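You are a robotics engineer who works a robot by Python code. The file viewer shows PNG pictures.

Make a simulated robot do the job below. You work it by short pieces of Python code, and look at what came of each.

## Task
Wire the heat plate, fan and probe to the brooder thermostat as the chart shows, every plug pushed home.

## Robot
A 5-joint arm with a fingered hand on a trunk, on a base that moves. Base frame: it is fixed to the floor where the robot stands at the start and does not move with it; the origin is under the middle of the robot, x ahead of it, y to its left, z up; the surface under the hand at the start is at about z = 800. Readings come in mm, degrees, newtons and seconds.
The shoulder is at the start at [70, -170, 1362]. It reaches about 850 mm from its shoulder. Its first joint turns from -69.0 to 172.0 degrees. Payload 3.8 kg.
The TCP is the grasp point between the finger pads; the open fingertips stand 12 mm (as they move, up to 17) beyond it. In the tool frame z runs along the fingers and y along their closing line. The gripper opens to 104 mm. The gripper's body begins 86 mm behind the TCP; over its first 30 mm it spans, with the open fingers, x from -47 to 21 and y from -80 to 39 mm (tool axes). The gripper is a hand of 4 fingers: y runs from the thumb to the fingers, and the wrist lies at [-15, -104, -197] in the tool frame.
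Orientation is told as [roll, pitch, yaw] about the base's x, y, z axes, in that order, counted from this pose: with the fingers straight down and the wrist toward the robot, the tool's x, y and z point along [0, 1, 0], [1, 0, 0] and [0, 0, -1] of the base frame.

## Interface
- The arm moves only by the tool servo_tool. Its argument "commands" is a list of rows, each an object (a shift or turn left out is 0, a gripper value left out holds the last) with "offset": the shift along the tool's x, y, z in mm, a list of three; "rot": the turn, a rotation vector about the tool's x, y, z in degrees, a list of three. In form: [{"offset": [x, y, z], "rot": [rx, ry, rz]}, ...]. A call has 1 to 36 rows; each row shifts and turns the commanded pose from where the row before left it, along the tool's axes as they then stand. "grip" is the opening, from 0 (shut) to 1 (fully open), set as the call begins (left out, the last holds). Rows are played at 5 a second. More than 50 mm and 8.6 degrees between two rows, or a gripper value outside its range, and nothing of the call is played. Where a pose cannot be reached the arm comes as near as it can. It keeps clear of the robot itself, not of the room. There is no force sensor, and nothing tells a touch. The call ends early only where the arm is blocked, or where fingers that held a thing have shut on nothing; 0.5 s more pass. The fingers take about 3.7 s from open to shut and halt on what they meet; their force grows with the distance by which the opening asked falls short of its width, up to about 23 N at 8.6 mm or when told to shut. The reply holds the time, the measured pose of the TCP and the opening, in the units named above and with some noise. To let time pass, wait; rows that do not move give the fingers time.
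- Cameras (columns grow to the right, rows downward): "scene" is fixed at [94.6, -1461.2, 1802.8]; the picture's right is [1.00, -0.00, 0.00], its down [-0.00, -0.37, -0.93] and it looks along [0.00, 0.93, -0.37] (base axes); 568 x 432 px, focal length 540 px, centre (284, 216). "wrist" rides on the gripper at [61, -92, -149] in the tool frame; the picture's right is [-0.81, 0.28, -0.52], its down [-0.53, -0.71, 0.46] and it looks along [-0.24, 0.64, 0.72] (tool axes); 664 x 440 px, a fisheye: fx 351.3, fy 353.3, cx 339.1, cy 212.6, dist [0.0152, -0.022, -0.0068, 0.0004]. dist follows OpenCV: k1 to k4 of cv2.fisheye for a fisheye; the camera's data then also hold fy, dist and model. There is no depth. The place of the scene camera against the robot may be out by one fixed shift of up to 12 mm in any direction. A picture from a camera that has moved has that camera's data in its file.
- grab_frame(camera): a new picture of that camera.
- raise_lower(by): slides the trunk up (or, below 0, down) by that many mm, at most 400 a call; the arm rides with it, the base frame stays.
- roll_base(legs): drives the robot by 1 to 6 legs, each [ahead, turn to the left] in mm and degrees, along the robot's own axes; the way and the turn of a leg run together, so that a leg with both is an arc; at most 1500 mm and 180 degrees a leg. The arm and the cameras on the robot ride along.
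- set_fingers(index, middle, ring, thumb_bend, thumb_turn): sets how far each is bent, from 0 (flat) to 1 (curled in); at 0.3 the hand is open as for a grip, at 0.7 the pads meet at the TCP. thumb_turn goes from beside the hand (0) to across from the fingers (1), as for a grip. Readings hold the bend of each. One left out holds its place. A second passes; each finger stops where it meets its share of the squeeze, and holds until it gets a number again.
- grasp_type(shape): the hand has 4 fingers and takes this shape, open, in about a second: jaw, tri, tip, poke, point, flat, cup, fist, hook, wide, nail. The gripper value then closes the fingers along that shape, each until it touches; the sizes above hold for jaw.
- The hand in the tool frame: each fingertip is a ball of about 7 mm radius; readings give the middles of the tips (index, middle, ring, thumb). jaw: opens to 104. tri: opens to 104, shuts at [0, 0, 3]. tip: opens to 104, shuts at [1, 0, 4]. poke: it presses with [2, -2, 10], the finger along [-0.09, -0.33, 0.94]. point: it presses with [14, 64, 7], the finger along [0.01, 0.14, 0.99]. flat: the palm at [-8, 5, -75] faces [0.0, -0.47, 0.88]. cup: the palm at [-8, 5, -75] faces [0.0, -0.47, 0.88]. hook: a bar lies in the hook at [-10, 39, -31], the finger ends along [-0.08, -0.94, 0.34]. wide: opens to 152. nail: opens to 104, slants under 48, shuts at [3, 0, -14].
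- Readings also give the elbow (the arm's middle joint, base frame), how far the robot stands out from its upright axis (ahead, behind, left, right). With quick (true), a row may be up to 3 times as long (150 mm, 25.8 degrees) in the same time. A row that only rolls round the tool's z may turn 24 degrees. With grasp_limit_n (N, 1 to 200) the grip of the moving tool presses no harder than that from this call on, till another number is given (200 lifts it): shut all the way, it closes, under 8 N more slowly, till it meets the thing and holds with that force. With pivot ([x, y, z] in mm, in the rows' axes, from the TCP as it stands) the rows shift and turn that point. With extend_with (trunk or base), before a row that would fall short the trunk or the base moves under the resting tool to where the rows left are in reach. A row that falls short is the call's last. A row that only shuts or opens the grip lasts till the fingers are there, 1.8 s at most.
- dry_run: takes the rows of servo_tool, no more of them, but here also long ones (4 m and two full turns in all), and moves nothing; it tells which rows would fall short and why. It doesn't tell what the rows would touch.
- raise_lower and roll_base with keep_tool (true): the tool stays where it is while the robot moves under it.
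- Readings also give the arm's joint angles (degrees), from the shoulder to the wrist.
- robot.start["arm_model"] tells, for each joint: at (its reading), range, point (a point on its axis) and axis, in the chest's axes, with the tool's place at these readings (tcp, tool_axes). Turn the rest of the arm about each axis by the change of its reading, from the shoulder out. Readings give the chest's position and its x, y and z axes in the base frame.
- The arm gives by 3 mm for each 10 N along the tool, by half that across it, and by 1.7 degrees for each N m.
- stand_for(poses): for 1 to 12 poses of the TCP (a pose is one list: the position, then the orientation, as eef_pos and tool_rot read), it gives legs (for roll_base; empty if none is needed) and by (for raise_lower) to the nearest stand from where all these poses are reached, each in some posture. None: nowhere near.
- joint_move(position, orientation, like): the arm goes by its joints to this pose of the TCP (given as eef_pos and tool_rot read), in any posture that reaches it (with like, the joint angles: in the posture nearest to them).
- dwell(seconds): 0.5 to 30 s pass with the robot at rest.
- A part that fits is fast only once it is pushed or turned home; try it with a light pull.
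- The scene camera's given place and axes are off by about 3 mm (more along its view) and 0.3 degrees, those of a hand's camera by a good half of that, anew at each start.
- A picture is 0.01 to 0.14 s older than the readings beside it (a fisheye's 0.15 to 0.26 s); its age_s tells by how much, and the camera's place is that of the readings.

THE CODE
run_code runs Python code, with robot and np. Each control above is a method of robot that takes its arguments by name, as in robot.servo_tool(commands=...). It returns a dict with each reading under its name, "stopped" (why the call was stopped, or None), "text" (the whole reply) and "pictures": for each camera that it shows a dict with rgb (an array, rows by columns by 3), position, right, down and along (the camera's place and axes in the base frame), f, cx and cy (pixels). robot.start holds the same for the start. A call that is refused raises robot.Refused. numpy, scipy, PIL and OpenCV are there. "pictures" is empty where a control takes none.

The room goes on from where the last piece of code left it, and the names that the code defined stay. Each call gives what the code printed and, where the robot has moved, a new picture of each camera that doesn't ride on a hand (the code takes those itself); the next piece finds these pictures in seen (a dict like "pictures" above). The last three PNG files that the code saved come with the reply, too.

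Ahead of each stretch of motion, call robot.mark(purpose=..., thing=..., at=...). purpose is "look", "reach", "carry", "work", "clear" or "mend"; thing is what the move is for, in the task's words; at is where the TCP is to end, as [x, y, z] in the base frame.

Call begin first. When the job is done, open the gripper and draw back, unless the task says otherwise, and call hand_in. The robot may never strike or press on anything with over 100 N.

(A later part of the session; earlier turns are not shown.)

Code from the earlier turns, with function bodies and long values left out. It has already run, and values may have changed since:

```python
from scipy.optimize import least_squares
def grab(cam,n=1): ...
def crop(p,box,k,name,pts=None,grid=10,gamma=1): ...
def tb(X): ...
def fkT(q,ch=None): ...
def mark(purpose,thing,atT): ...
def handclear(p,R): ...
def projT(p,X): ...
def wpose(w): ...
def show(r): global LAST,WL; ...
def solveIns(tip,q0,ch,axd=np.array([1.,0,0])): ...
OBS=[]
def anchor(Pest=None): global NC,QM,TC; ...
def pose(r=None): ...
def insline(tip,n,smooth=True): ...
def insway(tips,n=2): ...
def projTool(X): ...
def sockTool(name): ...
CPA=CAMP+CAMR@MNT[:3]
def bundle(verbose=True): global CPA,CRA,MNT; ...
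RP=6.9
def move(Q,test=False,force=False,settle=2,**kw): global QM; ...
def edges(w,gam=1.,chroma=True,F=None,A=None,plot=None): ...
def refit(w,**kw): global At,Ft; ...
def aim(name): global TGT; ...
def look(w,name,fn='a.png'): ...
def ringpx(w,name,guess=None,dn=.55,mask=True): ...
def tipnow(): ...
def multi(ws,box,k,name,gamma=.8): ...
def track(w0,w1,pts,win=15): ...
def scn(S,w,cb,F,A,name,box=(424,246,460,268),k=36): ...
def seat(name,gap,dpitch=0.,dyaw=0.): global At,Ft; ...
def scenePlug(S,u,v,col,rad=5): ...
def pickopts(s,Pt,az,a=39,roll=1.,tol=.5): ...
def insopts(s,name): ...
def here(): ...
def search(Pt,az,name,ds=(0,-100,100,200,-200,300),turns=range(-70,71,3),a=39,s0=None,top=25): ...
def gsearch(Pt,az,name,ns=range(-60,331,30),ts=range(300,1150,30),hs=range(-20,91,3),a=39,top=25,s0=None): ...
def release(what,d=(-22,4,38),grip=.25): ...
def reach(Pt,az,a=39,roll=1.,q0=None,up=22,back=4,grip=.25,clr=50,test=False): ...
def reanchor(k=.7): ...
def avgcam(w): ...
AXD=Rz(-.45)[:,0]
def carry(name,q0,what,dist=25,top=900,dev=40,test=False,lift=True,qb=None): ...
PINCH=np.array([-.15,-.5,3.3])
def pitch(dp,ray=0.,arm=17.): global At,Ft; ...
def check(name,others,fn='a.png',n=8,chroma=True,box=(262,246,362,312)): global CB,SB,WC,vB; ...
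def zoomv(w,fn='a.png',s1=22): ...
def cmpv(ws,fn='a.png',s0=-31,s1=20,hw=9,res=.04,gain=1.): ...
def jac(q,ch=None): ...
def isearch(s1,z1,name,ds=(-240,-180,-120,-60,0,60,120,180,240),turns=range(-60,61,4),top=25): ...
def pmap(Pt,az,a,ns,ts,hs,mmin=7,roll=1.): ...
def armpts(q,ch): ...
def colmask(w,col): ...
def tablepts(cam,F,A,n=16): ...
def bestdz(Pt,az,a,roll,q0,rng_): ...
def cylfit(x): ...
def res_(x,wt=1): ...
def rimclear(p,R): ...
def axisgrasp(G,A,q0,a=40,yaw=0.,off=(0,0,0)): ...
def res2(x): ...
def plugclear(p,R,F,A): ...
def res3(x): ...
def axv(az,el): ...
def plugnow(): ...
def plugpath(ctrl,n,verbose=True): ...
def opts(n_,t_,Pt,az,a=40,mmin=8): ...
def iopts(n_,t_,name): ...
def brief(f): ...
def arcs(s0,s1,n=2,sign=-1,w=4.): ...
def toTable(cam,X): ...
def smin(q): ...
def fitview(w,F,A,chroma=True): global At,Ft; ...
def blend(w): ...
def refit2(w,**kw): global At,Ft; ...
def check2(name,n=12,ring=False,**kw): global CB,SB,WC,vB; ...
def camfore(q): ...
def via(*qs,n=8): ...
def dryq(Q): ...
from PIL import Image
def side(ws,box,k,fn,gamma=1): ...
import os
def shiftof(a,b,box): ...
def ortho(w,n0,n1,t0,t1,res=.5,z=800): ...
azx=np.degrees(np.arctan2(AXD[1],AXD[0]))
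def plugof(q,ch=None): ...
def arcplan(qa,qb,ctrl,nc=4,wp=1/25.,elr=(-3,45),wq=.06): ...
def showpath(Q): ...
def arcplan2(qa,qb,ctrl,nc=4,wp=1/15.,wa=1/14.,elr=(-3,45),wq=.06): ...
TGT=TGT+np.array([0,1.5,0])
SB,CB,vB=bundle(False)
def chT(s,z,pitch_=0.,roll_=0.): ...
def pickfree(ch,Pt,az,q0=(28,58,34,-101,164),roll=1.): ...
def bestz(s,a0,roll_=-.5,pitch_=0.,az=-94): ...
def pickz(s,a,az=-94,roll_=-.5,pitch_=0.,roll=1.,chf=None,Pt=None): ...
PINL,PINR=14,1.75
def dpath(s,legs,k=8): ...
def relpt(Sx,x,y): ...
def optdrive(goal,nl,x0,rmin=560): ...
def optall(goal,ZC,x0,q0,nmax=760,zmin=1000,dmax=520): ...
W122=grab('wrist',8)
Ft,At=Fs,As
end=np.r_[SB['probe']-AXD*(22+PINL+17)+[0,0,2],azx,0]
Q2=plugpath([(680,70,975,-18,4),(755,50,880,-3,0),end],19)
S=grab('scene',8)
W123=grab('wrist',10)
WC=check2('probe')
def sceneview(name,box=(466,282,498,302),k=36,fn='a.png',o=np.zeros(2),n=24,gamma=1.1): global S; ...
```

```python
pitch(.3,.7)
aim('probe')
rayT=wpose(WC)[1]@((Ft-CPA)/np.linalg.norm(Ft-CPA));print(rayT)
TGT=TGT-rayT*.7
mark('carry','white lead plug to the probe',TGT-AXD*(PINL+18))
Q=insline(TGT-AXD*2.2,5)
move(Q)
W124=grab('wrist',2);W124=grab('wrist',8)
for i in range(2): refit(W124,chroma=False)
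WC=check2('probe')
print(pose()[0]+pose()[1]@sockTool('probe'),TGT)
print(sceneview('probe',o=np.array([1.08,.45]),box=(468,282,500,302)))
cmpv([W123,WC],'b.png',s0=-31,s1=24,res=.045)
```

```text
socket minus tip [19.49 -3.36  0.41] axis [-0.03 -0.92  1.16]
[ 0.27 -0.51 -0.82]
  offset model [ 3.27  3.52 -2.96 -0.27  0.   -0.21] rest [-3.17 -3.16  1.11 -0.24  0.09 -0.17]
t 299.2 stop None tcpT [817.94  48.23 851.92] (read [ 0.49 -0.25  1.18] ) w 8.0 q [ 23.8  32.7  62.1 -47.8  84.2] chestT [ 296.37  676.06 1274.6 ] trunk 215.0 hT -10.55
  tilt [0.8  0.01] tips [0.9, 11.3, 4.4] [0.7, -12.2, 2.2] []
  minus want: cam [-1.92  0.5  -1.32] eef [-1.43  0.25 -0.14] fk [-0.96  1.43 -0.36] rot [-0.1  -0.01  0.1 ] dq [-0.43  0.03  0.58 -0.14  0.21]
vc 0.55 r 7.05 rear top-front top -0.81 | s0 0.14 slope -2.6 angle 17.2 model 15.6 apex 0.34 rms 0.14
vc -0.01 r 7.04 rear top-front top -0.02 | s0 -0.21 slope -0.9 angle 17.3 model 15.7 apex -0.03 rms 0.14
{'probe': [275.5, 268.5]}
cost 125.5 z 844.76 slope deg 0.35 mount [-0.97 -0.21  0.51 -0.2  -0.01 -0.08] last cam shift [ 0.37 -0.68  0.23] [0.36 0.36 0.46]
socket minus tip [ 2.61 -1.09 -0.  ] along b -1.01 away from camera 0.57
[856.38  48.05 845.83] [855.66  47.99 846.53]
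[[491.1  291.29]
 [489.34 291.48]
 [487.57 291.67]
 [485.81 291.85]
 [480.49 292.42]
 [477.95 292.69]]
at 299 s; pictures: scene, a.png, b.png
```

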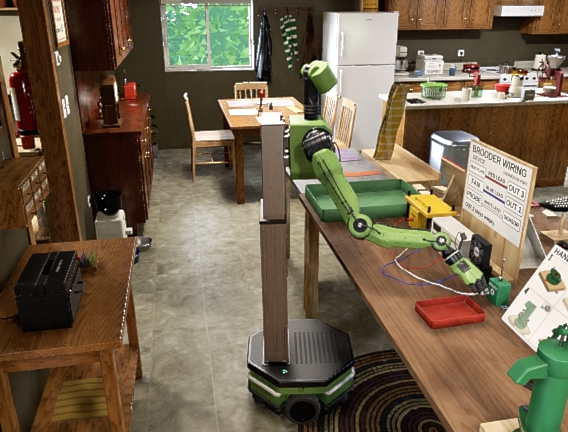

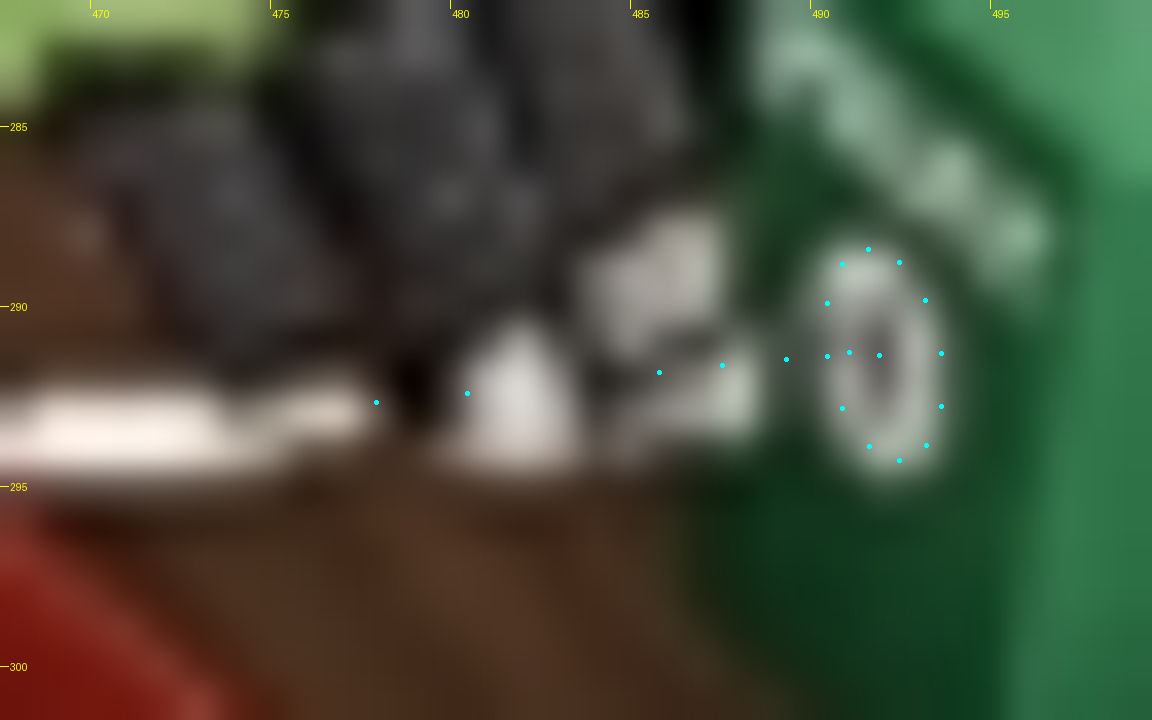

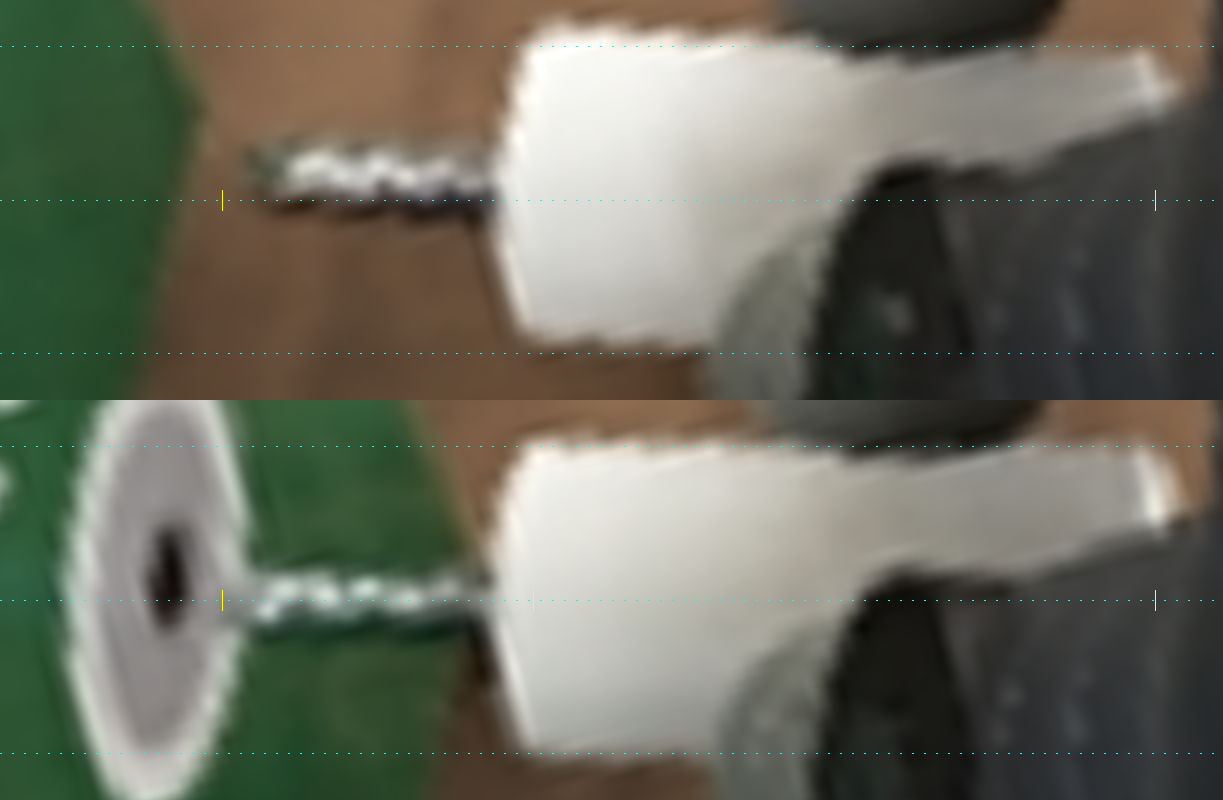

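```python
W124=grab('wrist',6);refit(W124,chroma=False)
aim('probe');TGT=TGT+[0,.1,0]
mark('work','push white plug into the probe',TGT-AXD*18)
Q=insway([(TGT-AXD*.5,2),(TGT+AXD*1.5,1),(TGT+AXD*6,2)])
move(Q)
W125=grab('wrist',2);W125=grab('wrist',8);edges(W125,chroma=False)
WC=check2('probe',ring=True)
print(sceneview('probe',o=np.array([1.08,.45]),box=(468,282,500,302)))
cmpv([W124,WC],'b.png',s0=-31,s1=24,res=.045)
```

```text
vc -0.04 r 7.03 rear top-front top 0.07 | s0 -0.11 slope -0.9 angle 16.8 model 15.7 apex 0.03 rms 0.15
socket minus tip [ 2.58 -0.99 -0.06] axis [-0.03  1.94 -1.12]
  offset model [ 4.04  3.69 -3.07 -0.29  0.03 -0.24] rest [-3.11 -3.1   1.09 -0.24  0.09 -0.16]
t 301.3 stop None tcpT [825.56  47.46 852.78] (read [0.36 0.74 0.02] ) w 7.0 q [ 25.9  31.9  59.4 -47.7  85.5] chestT [ 295.14  677.02 1274.6 ] trunk 215.0 hT -10.56
  tilt [0.81 0.01] tips [0.9, 11.3, 4.4] [0.9, -11.3, 2.8] []
  minus want: cam [-2.72 -0.18  0.3 ] eef [-2.36  0.56  0.32] fk [-1.68  1.35 -0.8 ] rot [-0.11  0.07  0.21] dq [-0.55  0.06  0.69 -0.17  0.04]
vc -0.05 r 7.00 rear top-front top -0.13 | s0 -0.89 slope -0.6 angle 13.7 model 15.7 apex -1.12 rms 0.10
cost 125.5 z 844.76 slope deg 0.35 mount [-0.98 -0.21  0.51 -0.2  -0.01 -0.07] last cam shift [ 0.11 -0.06  0.03] [0.34 0.35 0.46]
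socket minus tip [-4.88 -0.47 -1.03] along b 0.1 away from camera 1.14
[[493.15 290.91]
 [491.35 291.1 ]
 [489.55 291.29]
 [487.75 291.48]
 [482.32 292.06]
 [479.73 292.33]]
at 302 s; pictures: scene, a.png, b.png
```

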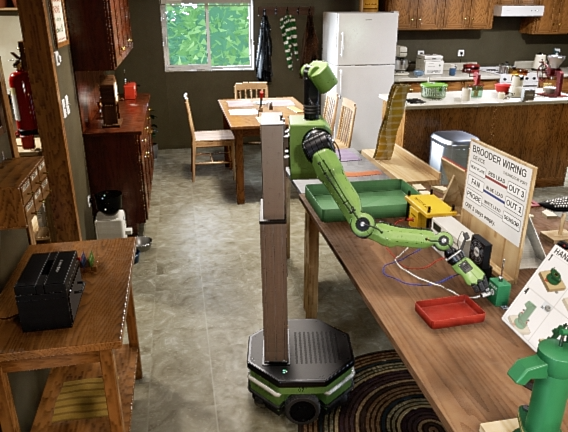

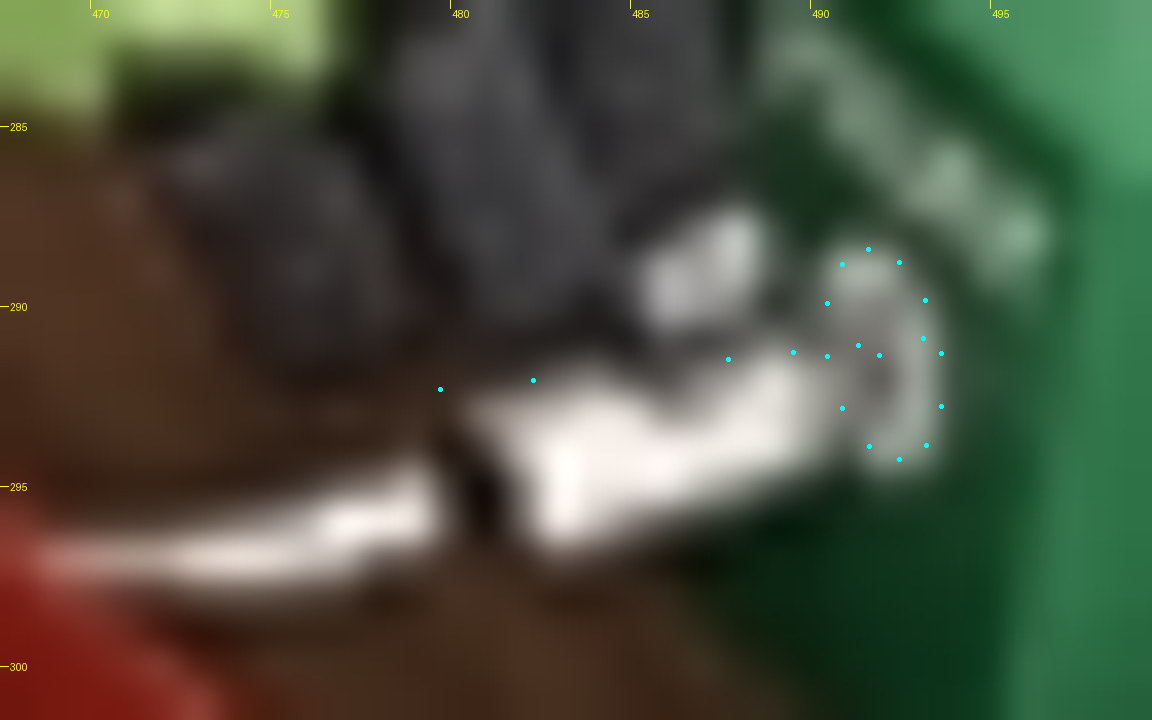

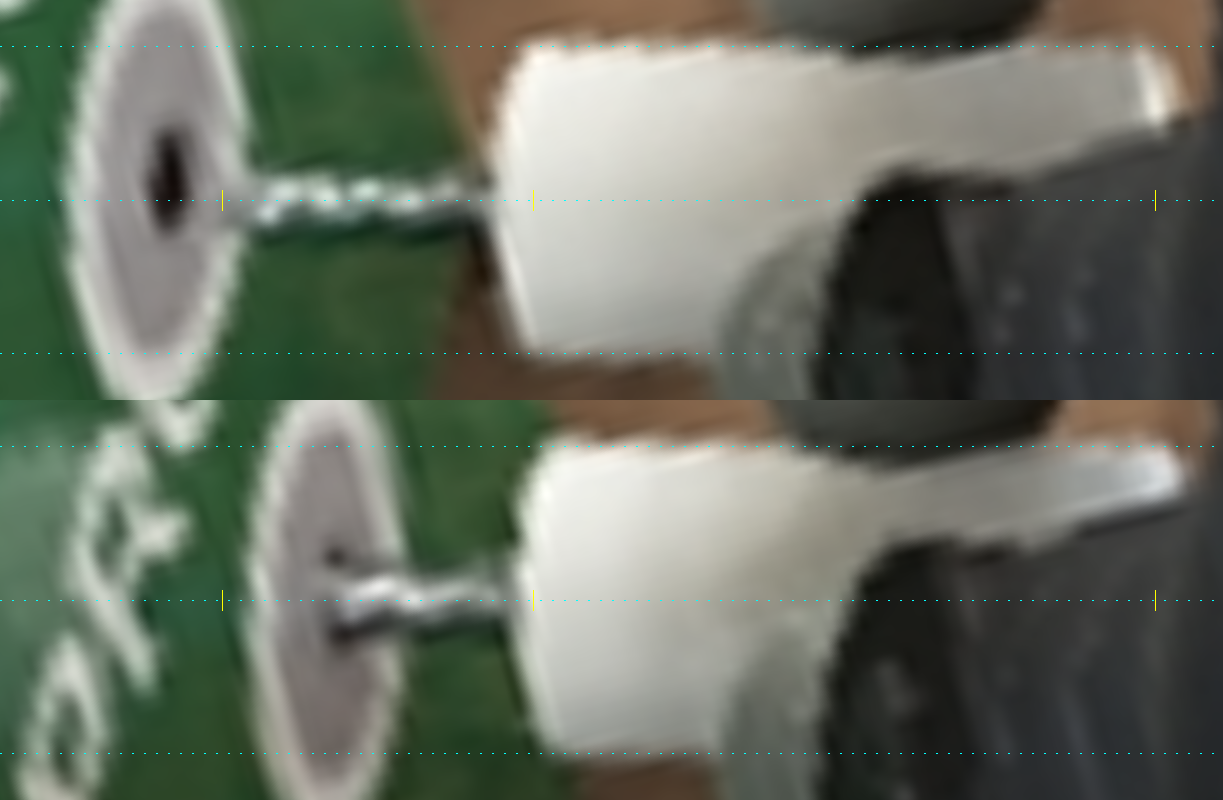

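```python
W126=grab('wrist',2)
S=grab('scene',2)
crop(S,(468,282,500,302),36,'a.png',grid=5,gamma=1.0)
side([W125,W126],(265,215,385,345),5,'b.png',1);os.remove('t.png')
```

```text
at 302 s; pictures: a.png, b.png
```

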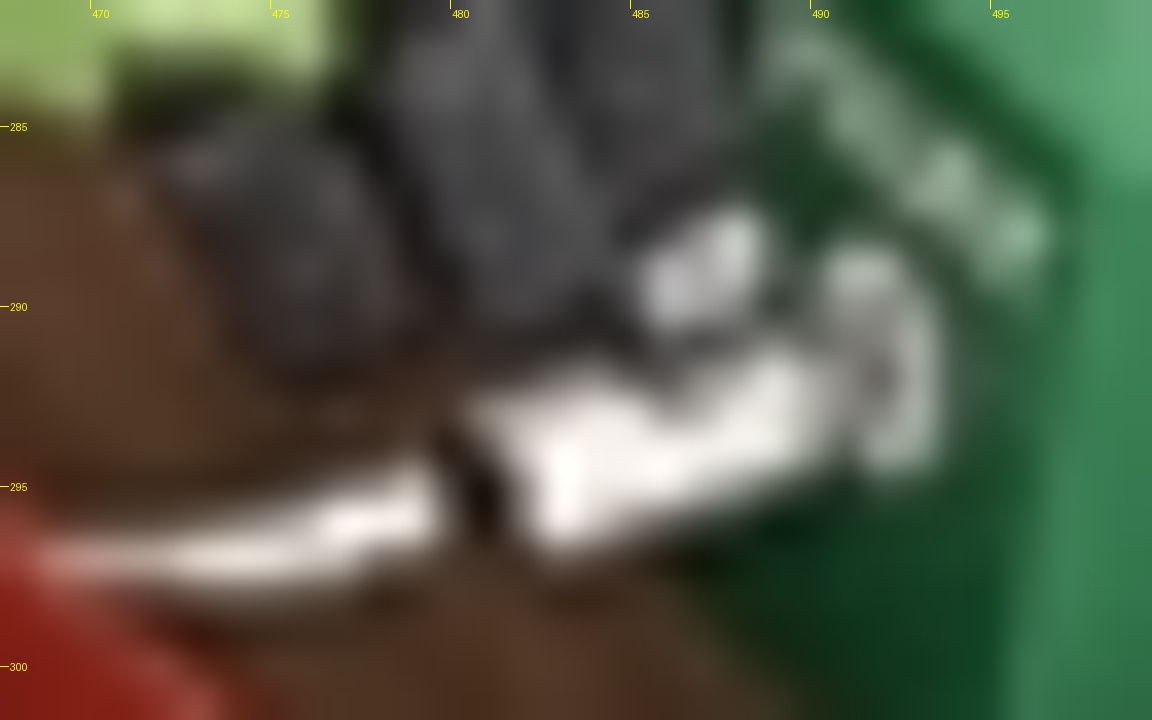

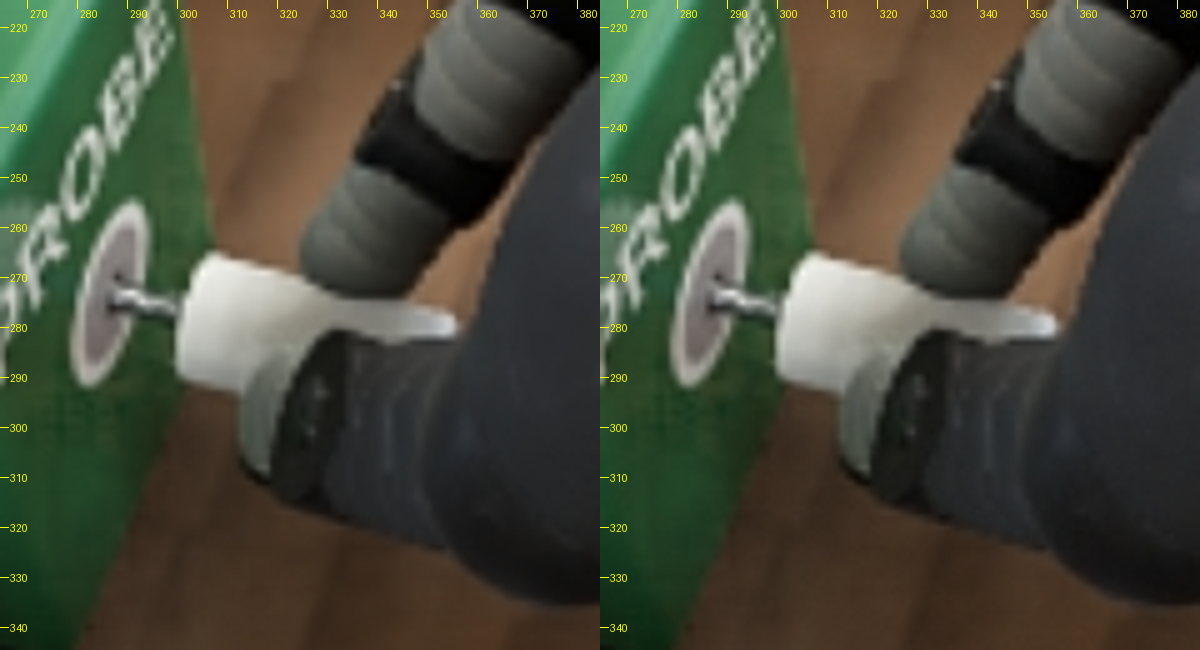

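```python
r=robot.grab_frame(camera='wrist');print({k:v for k,v in r.items() if k!='pictures'},{k:v for k,v in r['pictures']['wrist'].items() if k in('age_s',)})
r=robot.grab_frame(camera='scene');print({k:v for k,v in r['pictures']['scene'].items() if k in('age_s',)})
r=robot.dry_run(commands=[{'offset':[0,0,0],'rot':[0,0,0]}]);print(r['text'])
ft=tb(np.array(eval(r['text'].split('frame): ')[1].split('\n')[0])));print(ft,np.linalg.norm(ft[0]-ft[3]))
print(LAST['fingertips'],LAST['t'])
print(wpose(W126)[0],wpose(W125)[0],wpose(WC)[0])
```

```text
{'stopped': None, 'text': 'taken', 'taken': ''} {'age_s': 0.19}
{'age_s': 0.118}
every row is in reach
fingertips at the last pose, as now bent (base frame): [[807.0, 207.0, 850.0], [764.0, 207.0, 895.0], [747.0, 205.0, 891.0], [804.0, 217.0, 850.0]]
[[831.99  43.41 850.  ]
 [789.84  51.91 895.  ]
 [772.78  53.31 891.  ]
 [831.03  53.8  850.  ]] 10.440306508910544
[[0.9, 11.3, 4.4], [-8.2, -1.7, -59.4], [-25.7, -4.5, -65.1], [0.9, -11.3, 2.8]] 301.3
[825.66  47.23 853.28] [825.59  47.2  853.26] [825.66  47.23 853.28]
at 302 s; pictures: scene
```

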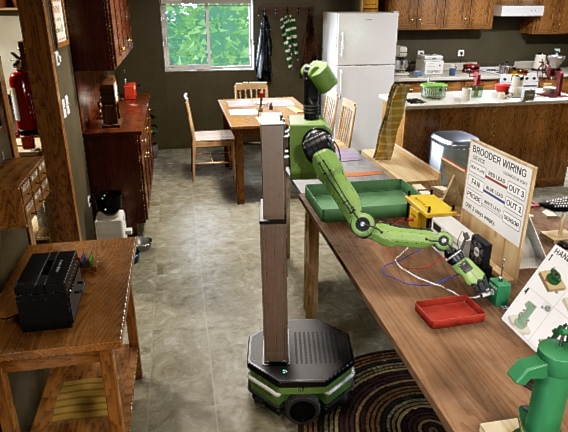

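```python
mark('mend','white plug at the probe',pose()[0])
move([QM],grip=.24,settle=1)
W127=grab('wrist',2);W127=grab('wrist',8)
S=grab('scene',16)
crop(S,(462,280,502,310),30,'a.png',grid=5,gamma=1.0)
side([W125,W127],(265,215,385,345),5,'b.png',1);os.remove('t.png')
Image.fromarray(W127['rgb']).resize((1328,880),Image.LANCZOS).save('c.png')
```

```text
offset model [ 4.5   3.76 -3.13 -0.31  0.04 -0.25] rest [-3.09 -3.09  1.08 -0.24  0.09 -0.16]
t 302.9 stop None tcpT [827.73  46.28 850.9 ] (read [-0.12  1.68  0.4 ] ) w 23.8 q [ 26.3  31.8  58.8 -47.5  85.6] chestT [ 295.65  677.02 1274.6 ] trunk 215.0 hT -10.55
  tilt [0.8  0.01] tips [-0.1, 20.8, 4.4] [0.3, -21.0, 3.2] []
  minus want: cam [-0.55 -1.36 -1.58] eef [-0.67  0.32 -1.18] fk [-0.35  0.73 -0.93] rot [ 0.17 -0.07 -0.04] dq [-0.15 -0.04  0.09  0.03  0.14]
at 303 s; pictures: scene, a.png, b.png, c.png
```

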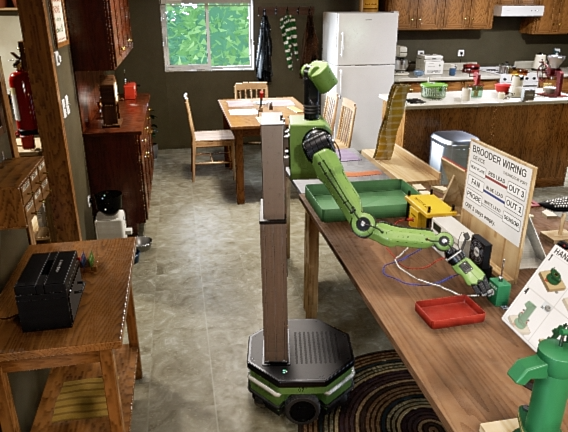

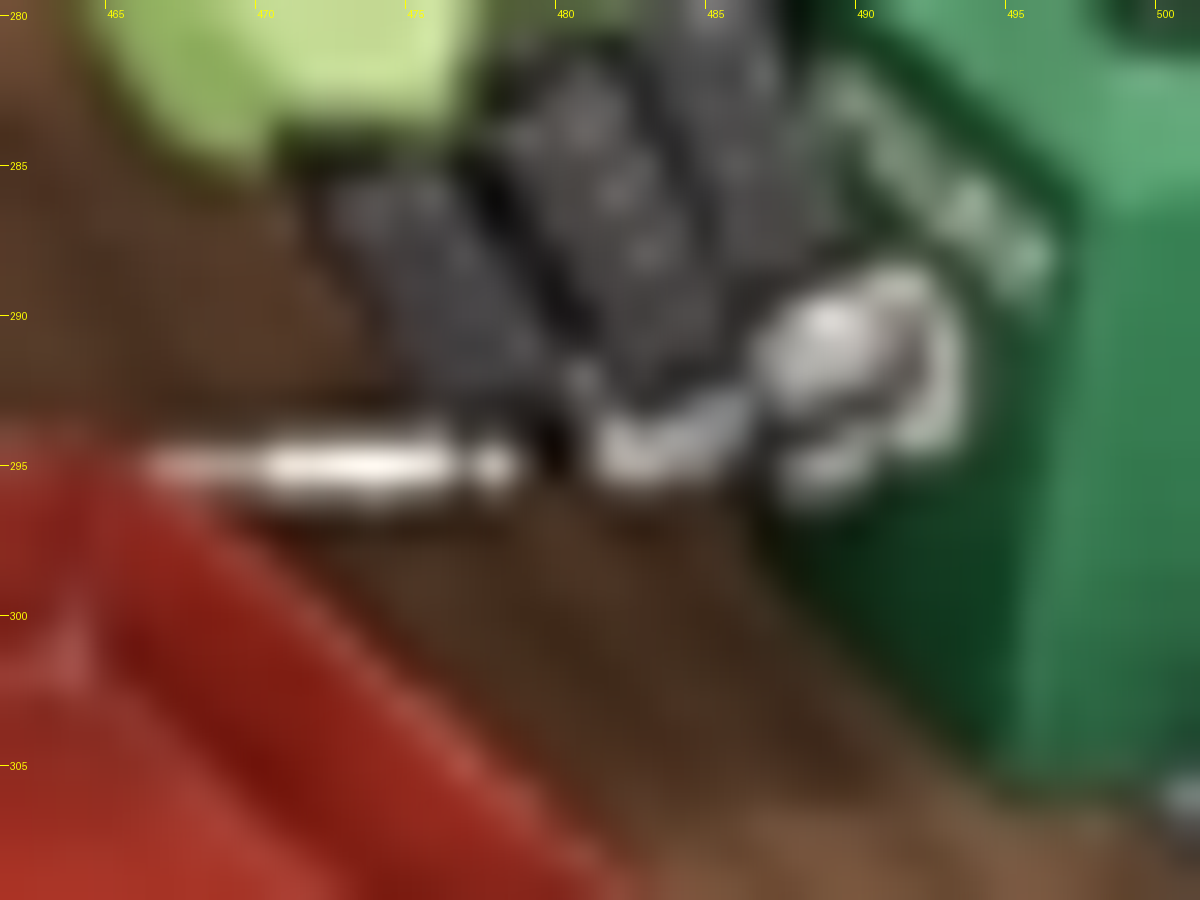

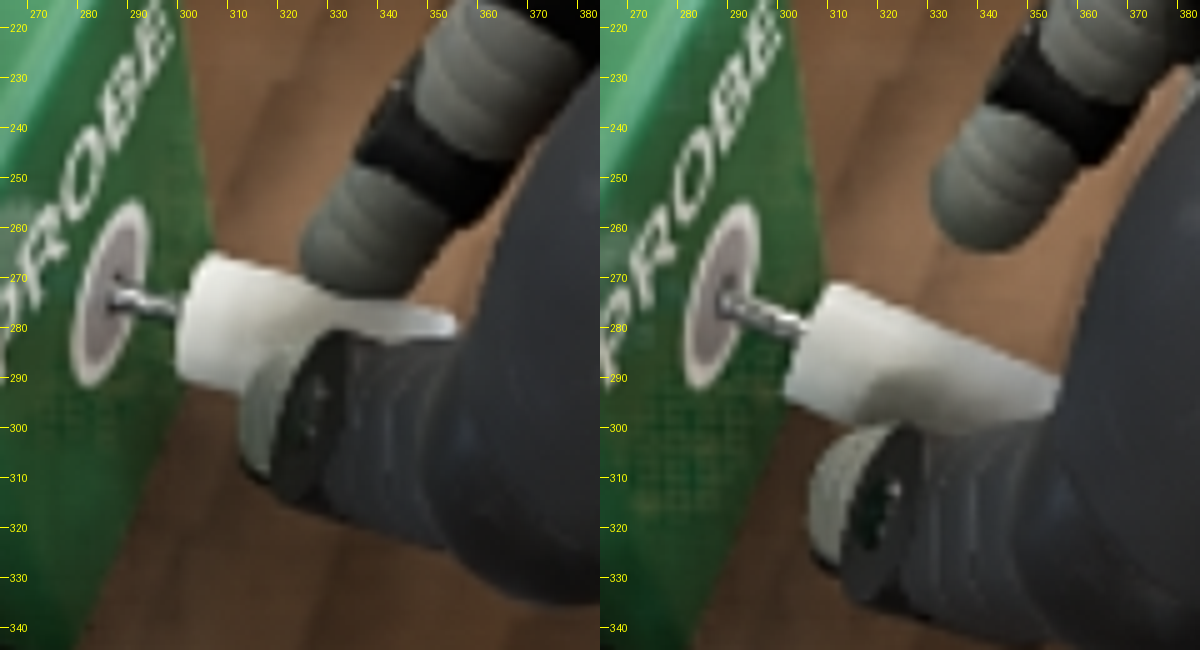

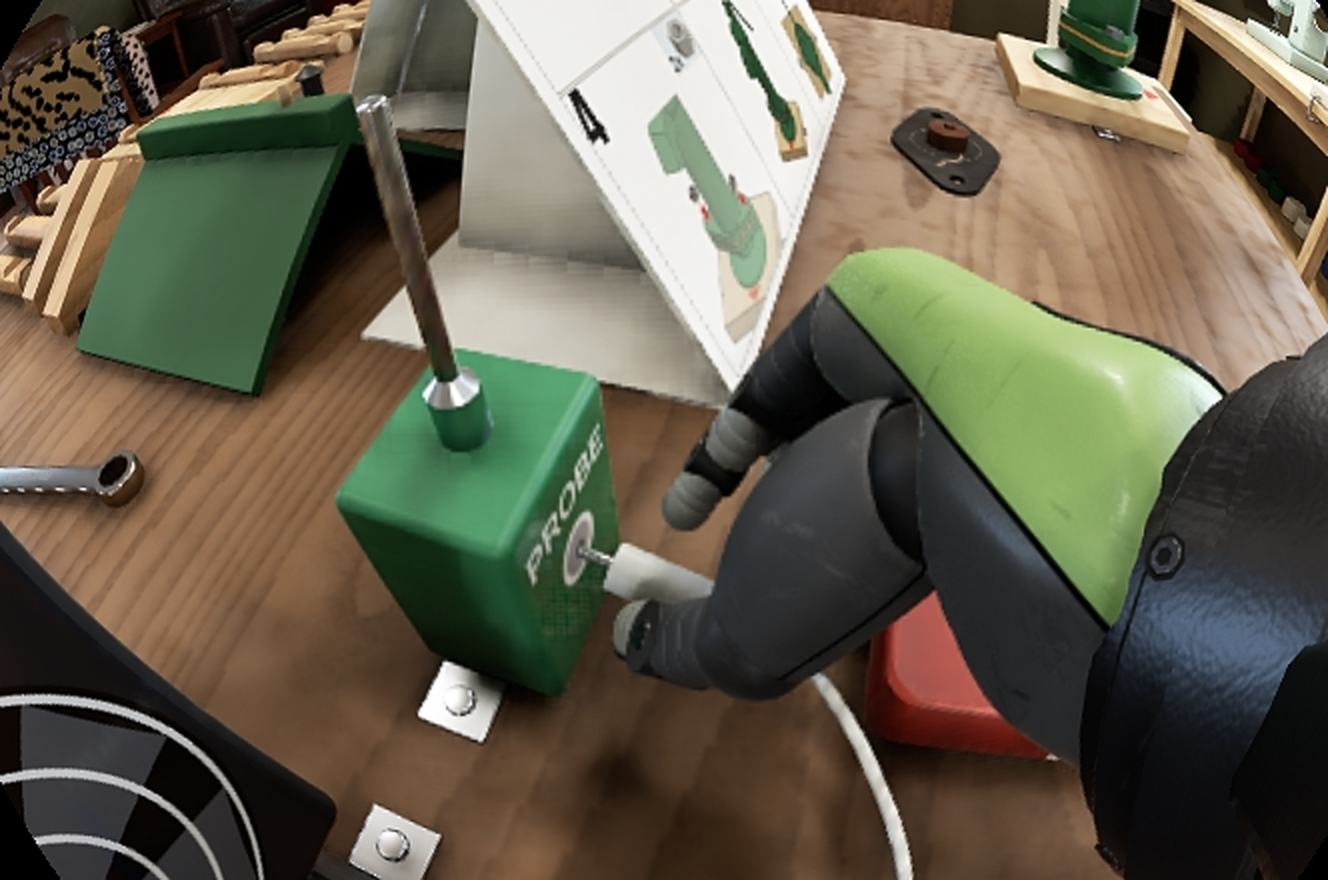

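```python
WC=W127;w=blend(WC)
Ft0,At0=Ft.copy(),At.copy()
OBS.append((w,{'probe':ringpx(w,'probe',np.array([289.,273.8]),mask=False)[0]}));print(OBS[-1][1]);SB,CB,vB=bundle(False)
st=sockTool('probe');Rm=wpose(WC)[1];o=np.array([1.08,.45])
def mdl(x):
    A=axv(x[0],x[1]);return st-x[2]*(Rm.T@A),Rm.T@A,A
def f(x):
    F_,A_,A=mdl(x);b=np.cross(A_,F_-CPA);b/=np.linalg.norm(b)
    e=projTool(np.array([F_-RP*b,F_-RP*b-26*A_]));d=e[1]-e[0];nrm=np.array([-d[1],d[0]])/np.linalg.norm(d)
    r=[(np.array(p)-e[0])@nrm/.4 for p in [(313,271.3),(355,289.6)]]
    r+=list((projTool(F_[None]).ravel()-[306.8,282.3])/.6)
    r+=[((projT(S,SB['probe']-A*(x[2]+s))+o)[1]-y)/.25 for s,y in [(39,294.9),(33,294.3),(25,293.6)]]
    return np.array(r)
r=least_squares(f,[-8,10,10.]);print(r.x,r.fun)
Ft,At,Aw=mdl(r.x)
edges(WC,chroma=False)
cmpv([WC],'b.png',s0=-31,s1=20)
crop(S,(462,280,502,310),30,'a.png',grid=5,pts=projT(S,np.array([SB['probe']-Aw*(r.x[2]+s) for s in (-r.x[2],0,14,28,38)]))+o)
P,R=pose();print('hole',P+R@st,'grip pt',P+R@(Ft-17*At),'pinch now',P+R@PINCH,Aw)
```

```text
{'probe': array([289.68, 273.77])}
cost 125.6 z 844.76 slope deg 0.35 mount [-0.99 -0.21  0.52 -0.2  -0.01 -0.07] last cam shift [ 0.14 -0.14  0.05] [0.33 0.34 0.46]
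[-5.09 12.29 10.61] [ 1.03 -0.46  0.31 -0.67 -0.65  0.12  0.74]
vc 0.21 r 6.97 rear top-front top -0.36 | s0 -0.24 slope -1.4 angle 13.0 model 6.1 apex 0.59 rms 0.40
hole [855.56  48.48 846.63] grip pt [828.68  50.83 840.78] pinch now [829.99  48.1  849.65] [ 0.97 -0.09  0.21]
at 303 s; pictures: b.png, a.png
```

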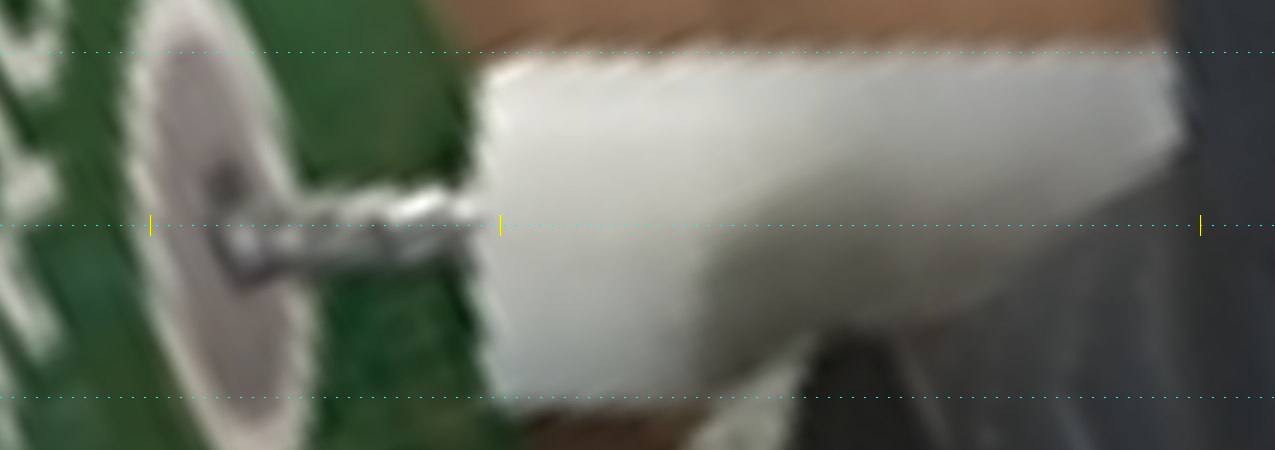

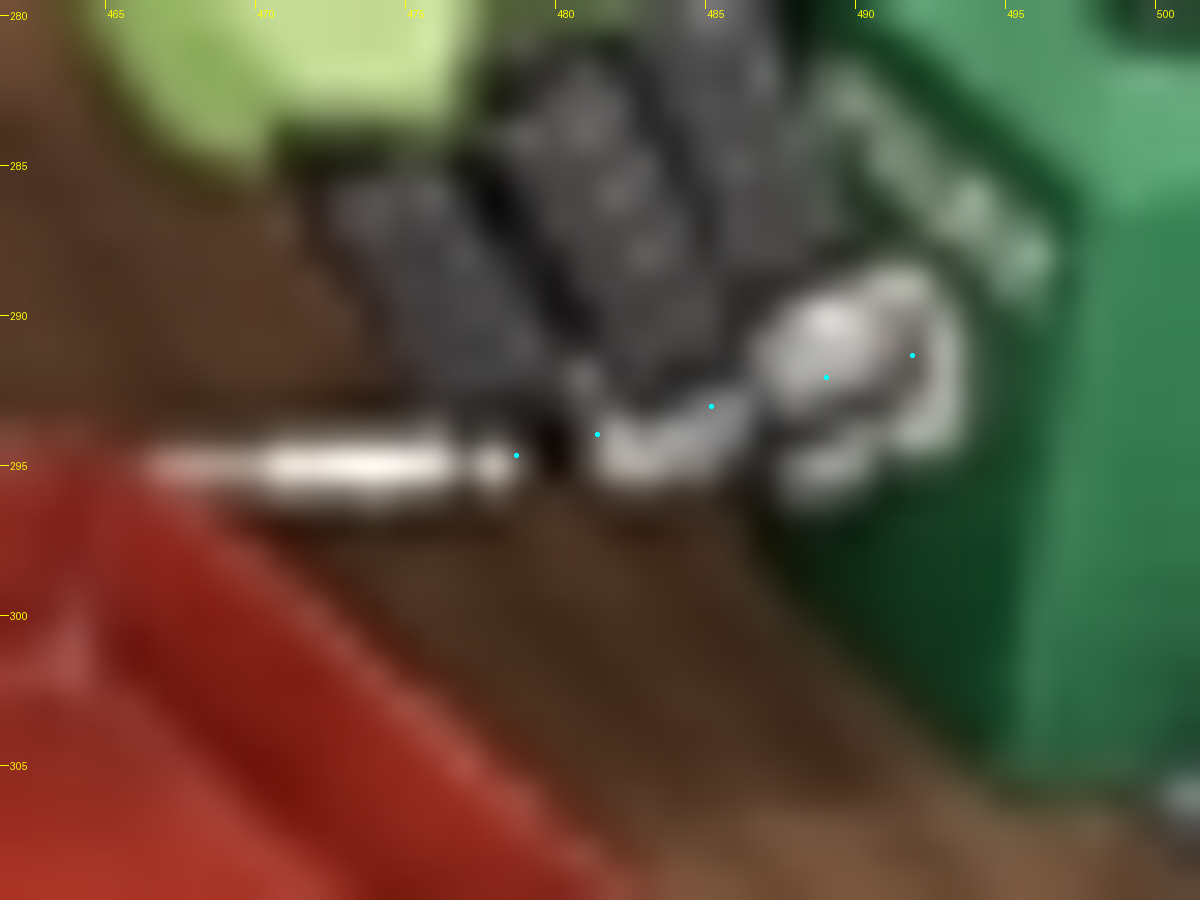

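```python
HOLE=P+R@st;GP=P+R@(Ft-17*At);FwT=P+R@Ft
print('a now',np.degrees(np.arcsin(R[0,2])))
qg,cs=axisgrasp(GP+[0,-1.0,-.6],axv(-3,0),QM,a=34.5);print(qg,cs,handclear(*fkT(qg,TC)))
qm,_=axisgrasp(GP+[.6,-.8,6.5],axv(-2,0),QM,a=33.2)
Q=[qm,(qm+qg)/2,qg]
move(Q,settle=1)
W128=grab('wrist',1);W128=grab('wrist',4);S=grab('scene',6)
P,R=pose();Ft=R.T@(FwT-P);At=R.T@Aw
print(Ft,At,Ft+At*((PINCH-Ft)@At))
edges(W128,chroma=False)
cmpv([W128],'b.png',s0=-31,s1=20,hw=14)
crop(S,(462,280,502,310),30,'a.png',grid=5,pts=projT(S,np.array([SB['probe']-Aw*(r.x[2]+s) for s in (-r.x[2],0,14,28,38)]))+o)
side([W127,W128],(265,215,385,345),5,'c.png',1);os.remove('t.png')
```

```text
a now 33.82626358182222
[ 27.25  31.19  56.76 -48.53  89.1 ] 5.273701069998635e-25 [ 15.39  39.18  -0.53  47.71  40.74 104.92  54.72]
  offset model [ 4.5   3.76 -3.13 -0.31  0.04 -0.25] rest [-3.09 -3.09  1.08 -0.24  0.09 -0.16]
t 303.9 stop None tcpT [823.71  48.9  842.88] (read [ 0.76  1.73 -1.28] ) w 23.8 q [ 26.6  31.2  57.6 -48.9  89.5] chestT [ 295.65  677.02 1274.6 ] trunk 215.0 hT -10.55
  tilt [0.79 0.01] tips [-0.1, 20.8, 4.4] [0.3, -21.0, 3.2] []
  minus want: cam [-3.19 -0.42 -0.08] eef [-2.43  1.31 -1.36] fk [-1.95  2.1  -1.35] rot [-0.09 -0.05 -0.09] dq [-0.65  0.01  0.84 -0.37  0.4 ]
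[15.86 -1.07  9.23] [0.93 0.03 0.38] [ 0.08 -1.54  2.81]
vc 0.55 r 6.92 rear top-front top -0.09 | s0 0.51 slope -1.3 angle 11.1 model 5.8 apex 1.14 rms 0.23
at 304 s; pictures: scene, b.png, a.png, c.png
```

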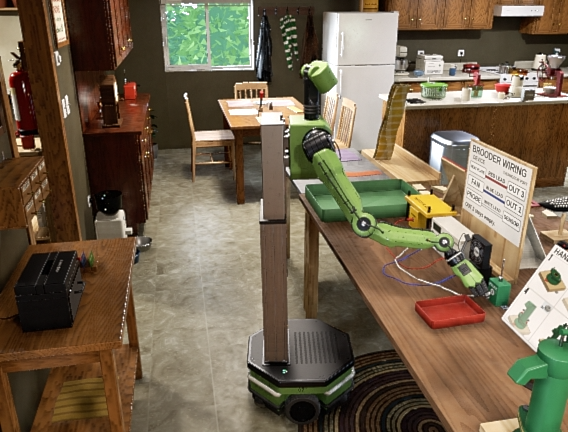

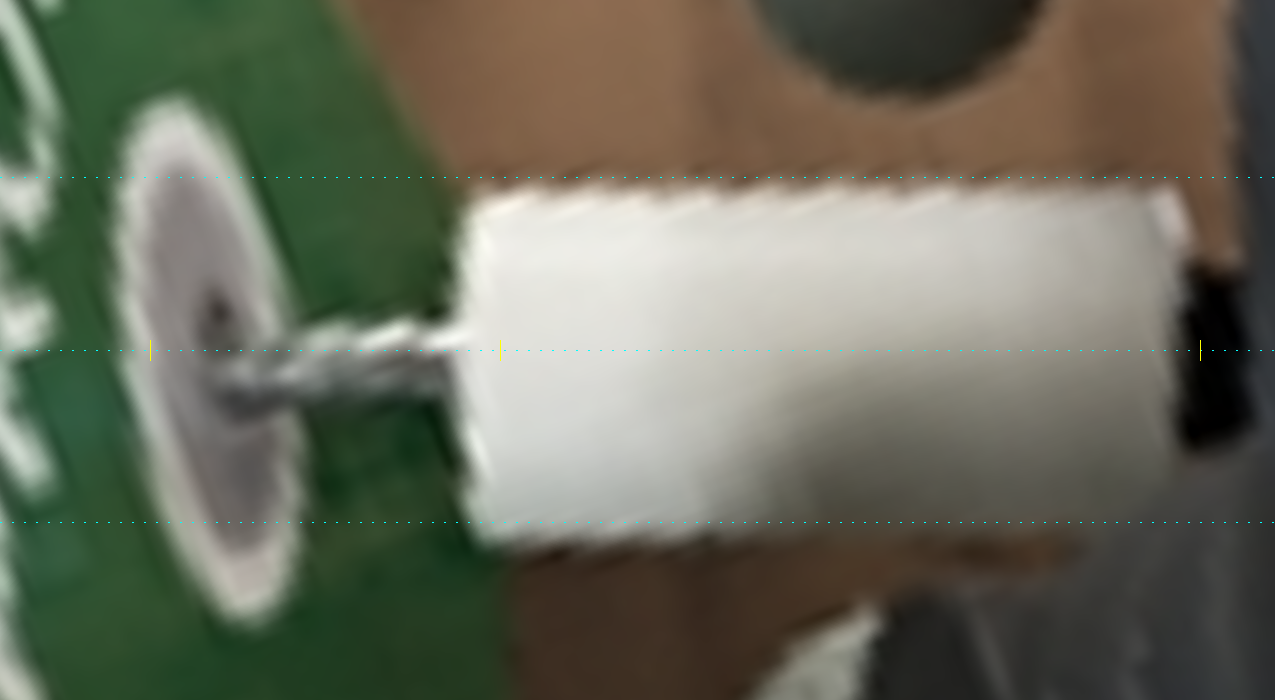

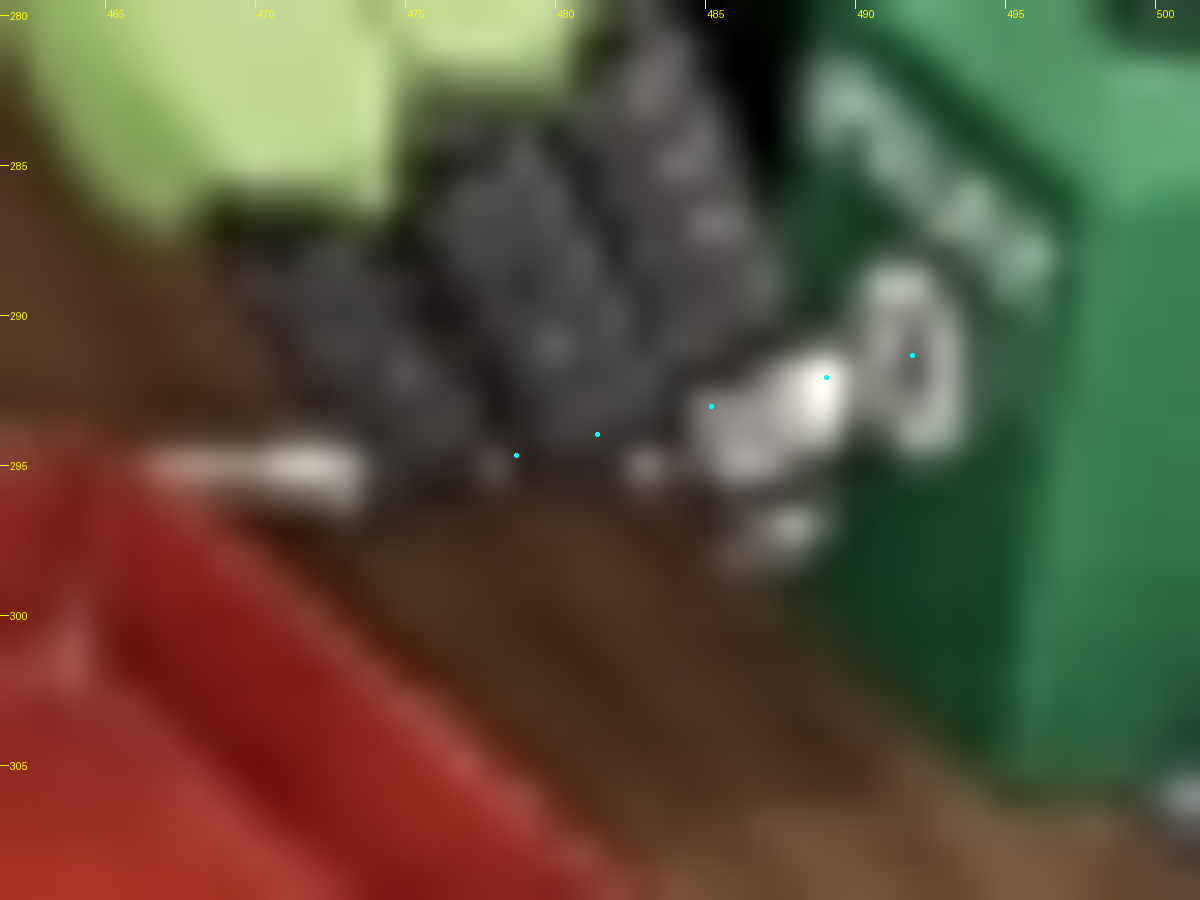

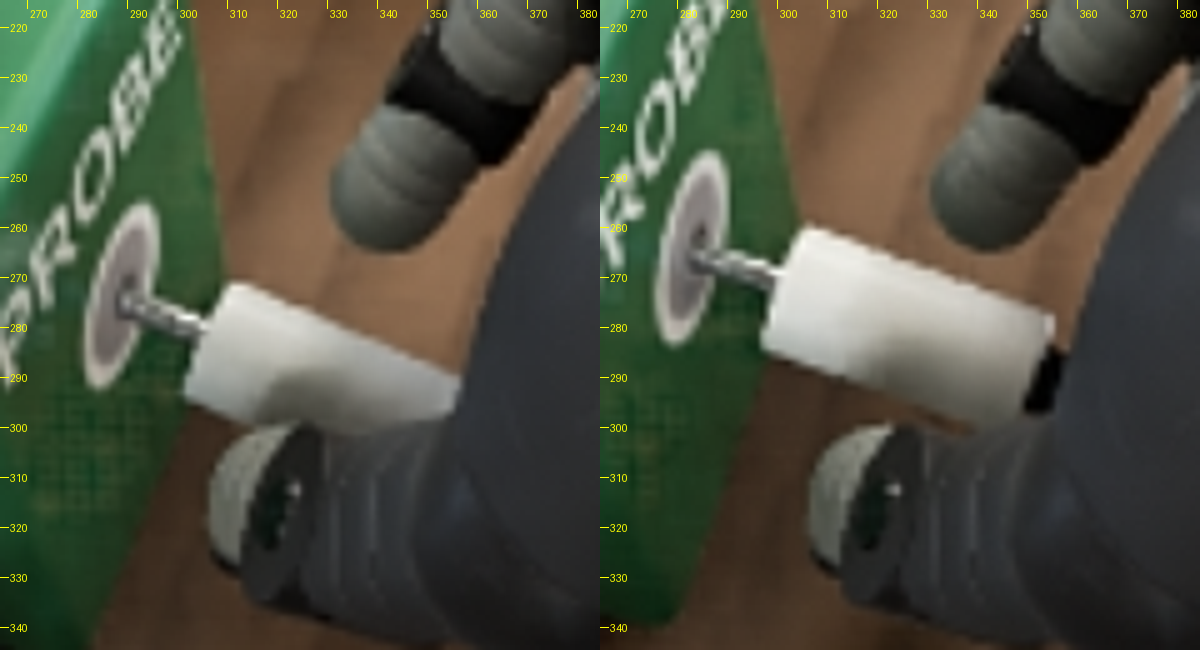

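```python
move([QM]*2,grip=0,grasp_limit_n=13,settle=1)
W129=grab('wrist',1);W129=grab('wrist',6);S=grab('scene',8)
for i in range(2): refit(W129,chroma=False)
print(Ft,At,Ft+At*((PINCH-Ft)@At),(Ft-PINCH)@At,plugnow())
cmpv([W128,W129],'b.png',s0=-31,s1=20,hw=11)
crop(S,(462,280,502,310),30,'a.png',grid=5,pts=projT(S,np.array([SB['probe']-Aw*(r.x[2]+s) for s in (-r.x[2],0,14,28,38)]))+o)
def tipgap():
    t=robot.dry_run(commands=[{'offset':[0,0,0],'rot':[0,0,0]}])['text'];ft=tb(np.array(eval(t.split('frame): ')[1].split('\n')[0])));return np.linalg.norm(ft[0]-ft[3]).round(1),ft[[0,3]].mean(0)
print(tipgap())
```

```text
offset model [ 5.    3.77 -3.28 -0.32  0.06 -0.26] rest [-3.08 -3.07  1.08 -0.23  0.09 -0.16]
t 305.8 stop None tcpT [824.01  49.15 842.76] (read [ 0.82  1.72 -1.26] ) w 8.6 q [ 26.6  31.2  57.6 -48.8  89.5] chestT [ 296.69  676.1  1274.8 ] trunk 215.0 hT -10.55
  tilt [0.79 0.01] tips [1.1, 10.6, 4.6] [-0.1, -12.1, 2.8] []
  minus want: cam [-2.9  -0.17 -0.2 ] eef [-2.08  1.55 -1.46] fk [-1.65  2.09 -1.11] rot [-0.07 -0.09 -0.07] dq [-0.65  0.01  0.84 -0.27  0.4 ]
vc -0.05 r 7.05 rear top-front top -0.15 | s0 0.28 slope -1.0 angle 14.5 model 5.8 apex 1.31 rms 0.28
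vc -0.06 r 7.06 rear top-front top -0.16 | s0 -1.20 slope -0.7 angle 16.7 model 6.2 apex 0.04 rms 0.28
[17.11 -1.01  9.72] [0.92 0.01 0.38] [ 0.13 -1.27  2.66] 18.391354208656935 [829.94  50.48 841.18  -4.28  11.9 ]
(np.float64(22.6), array([830.93,  50.76, 838.5 ]))
at 306 s; pictures: scene, b.png, a.png
```

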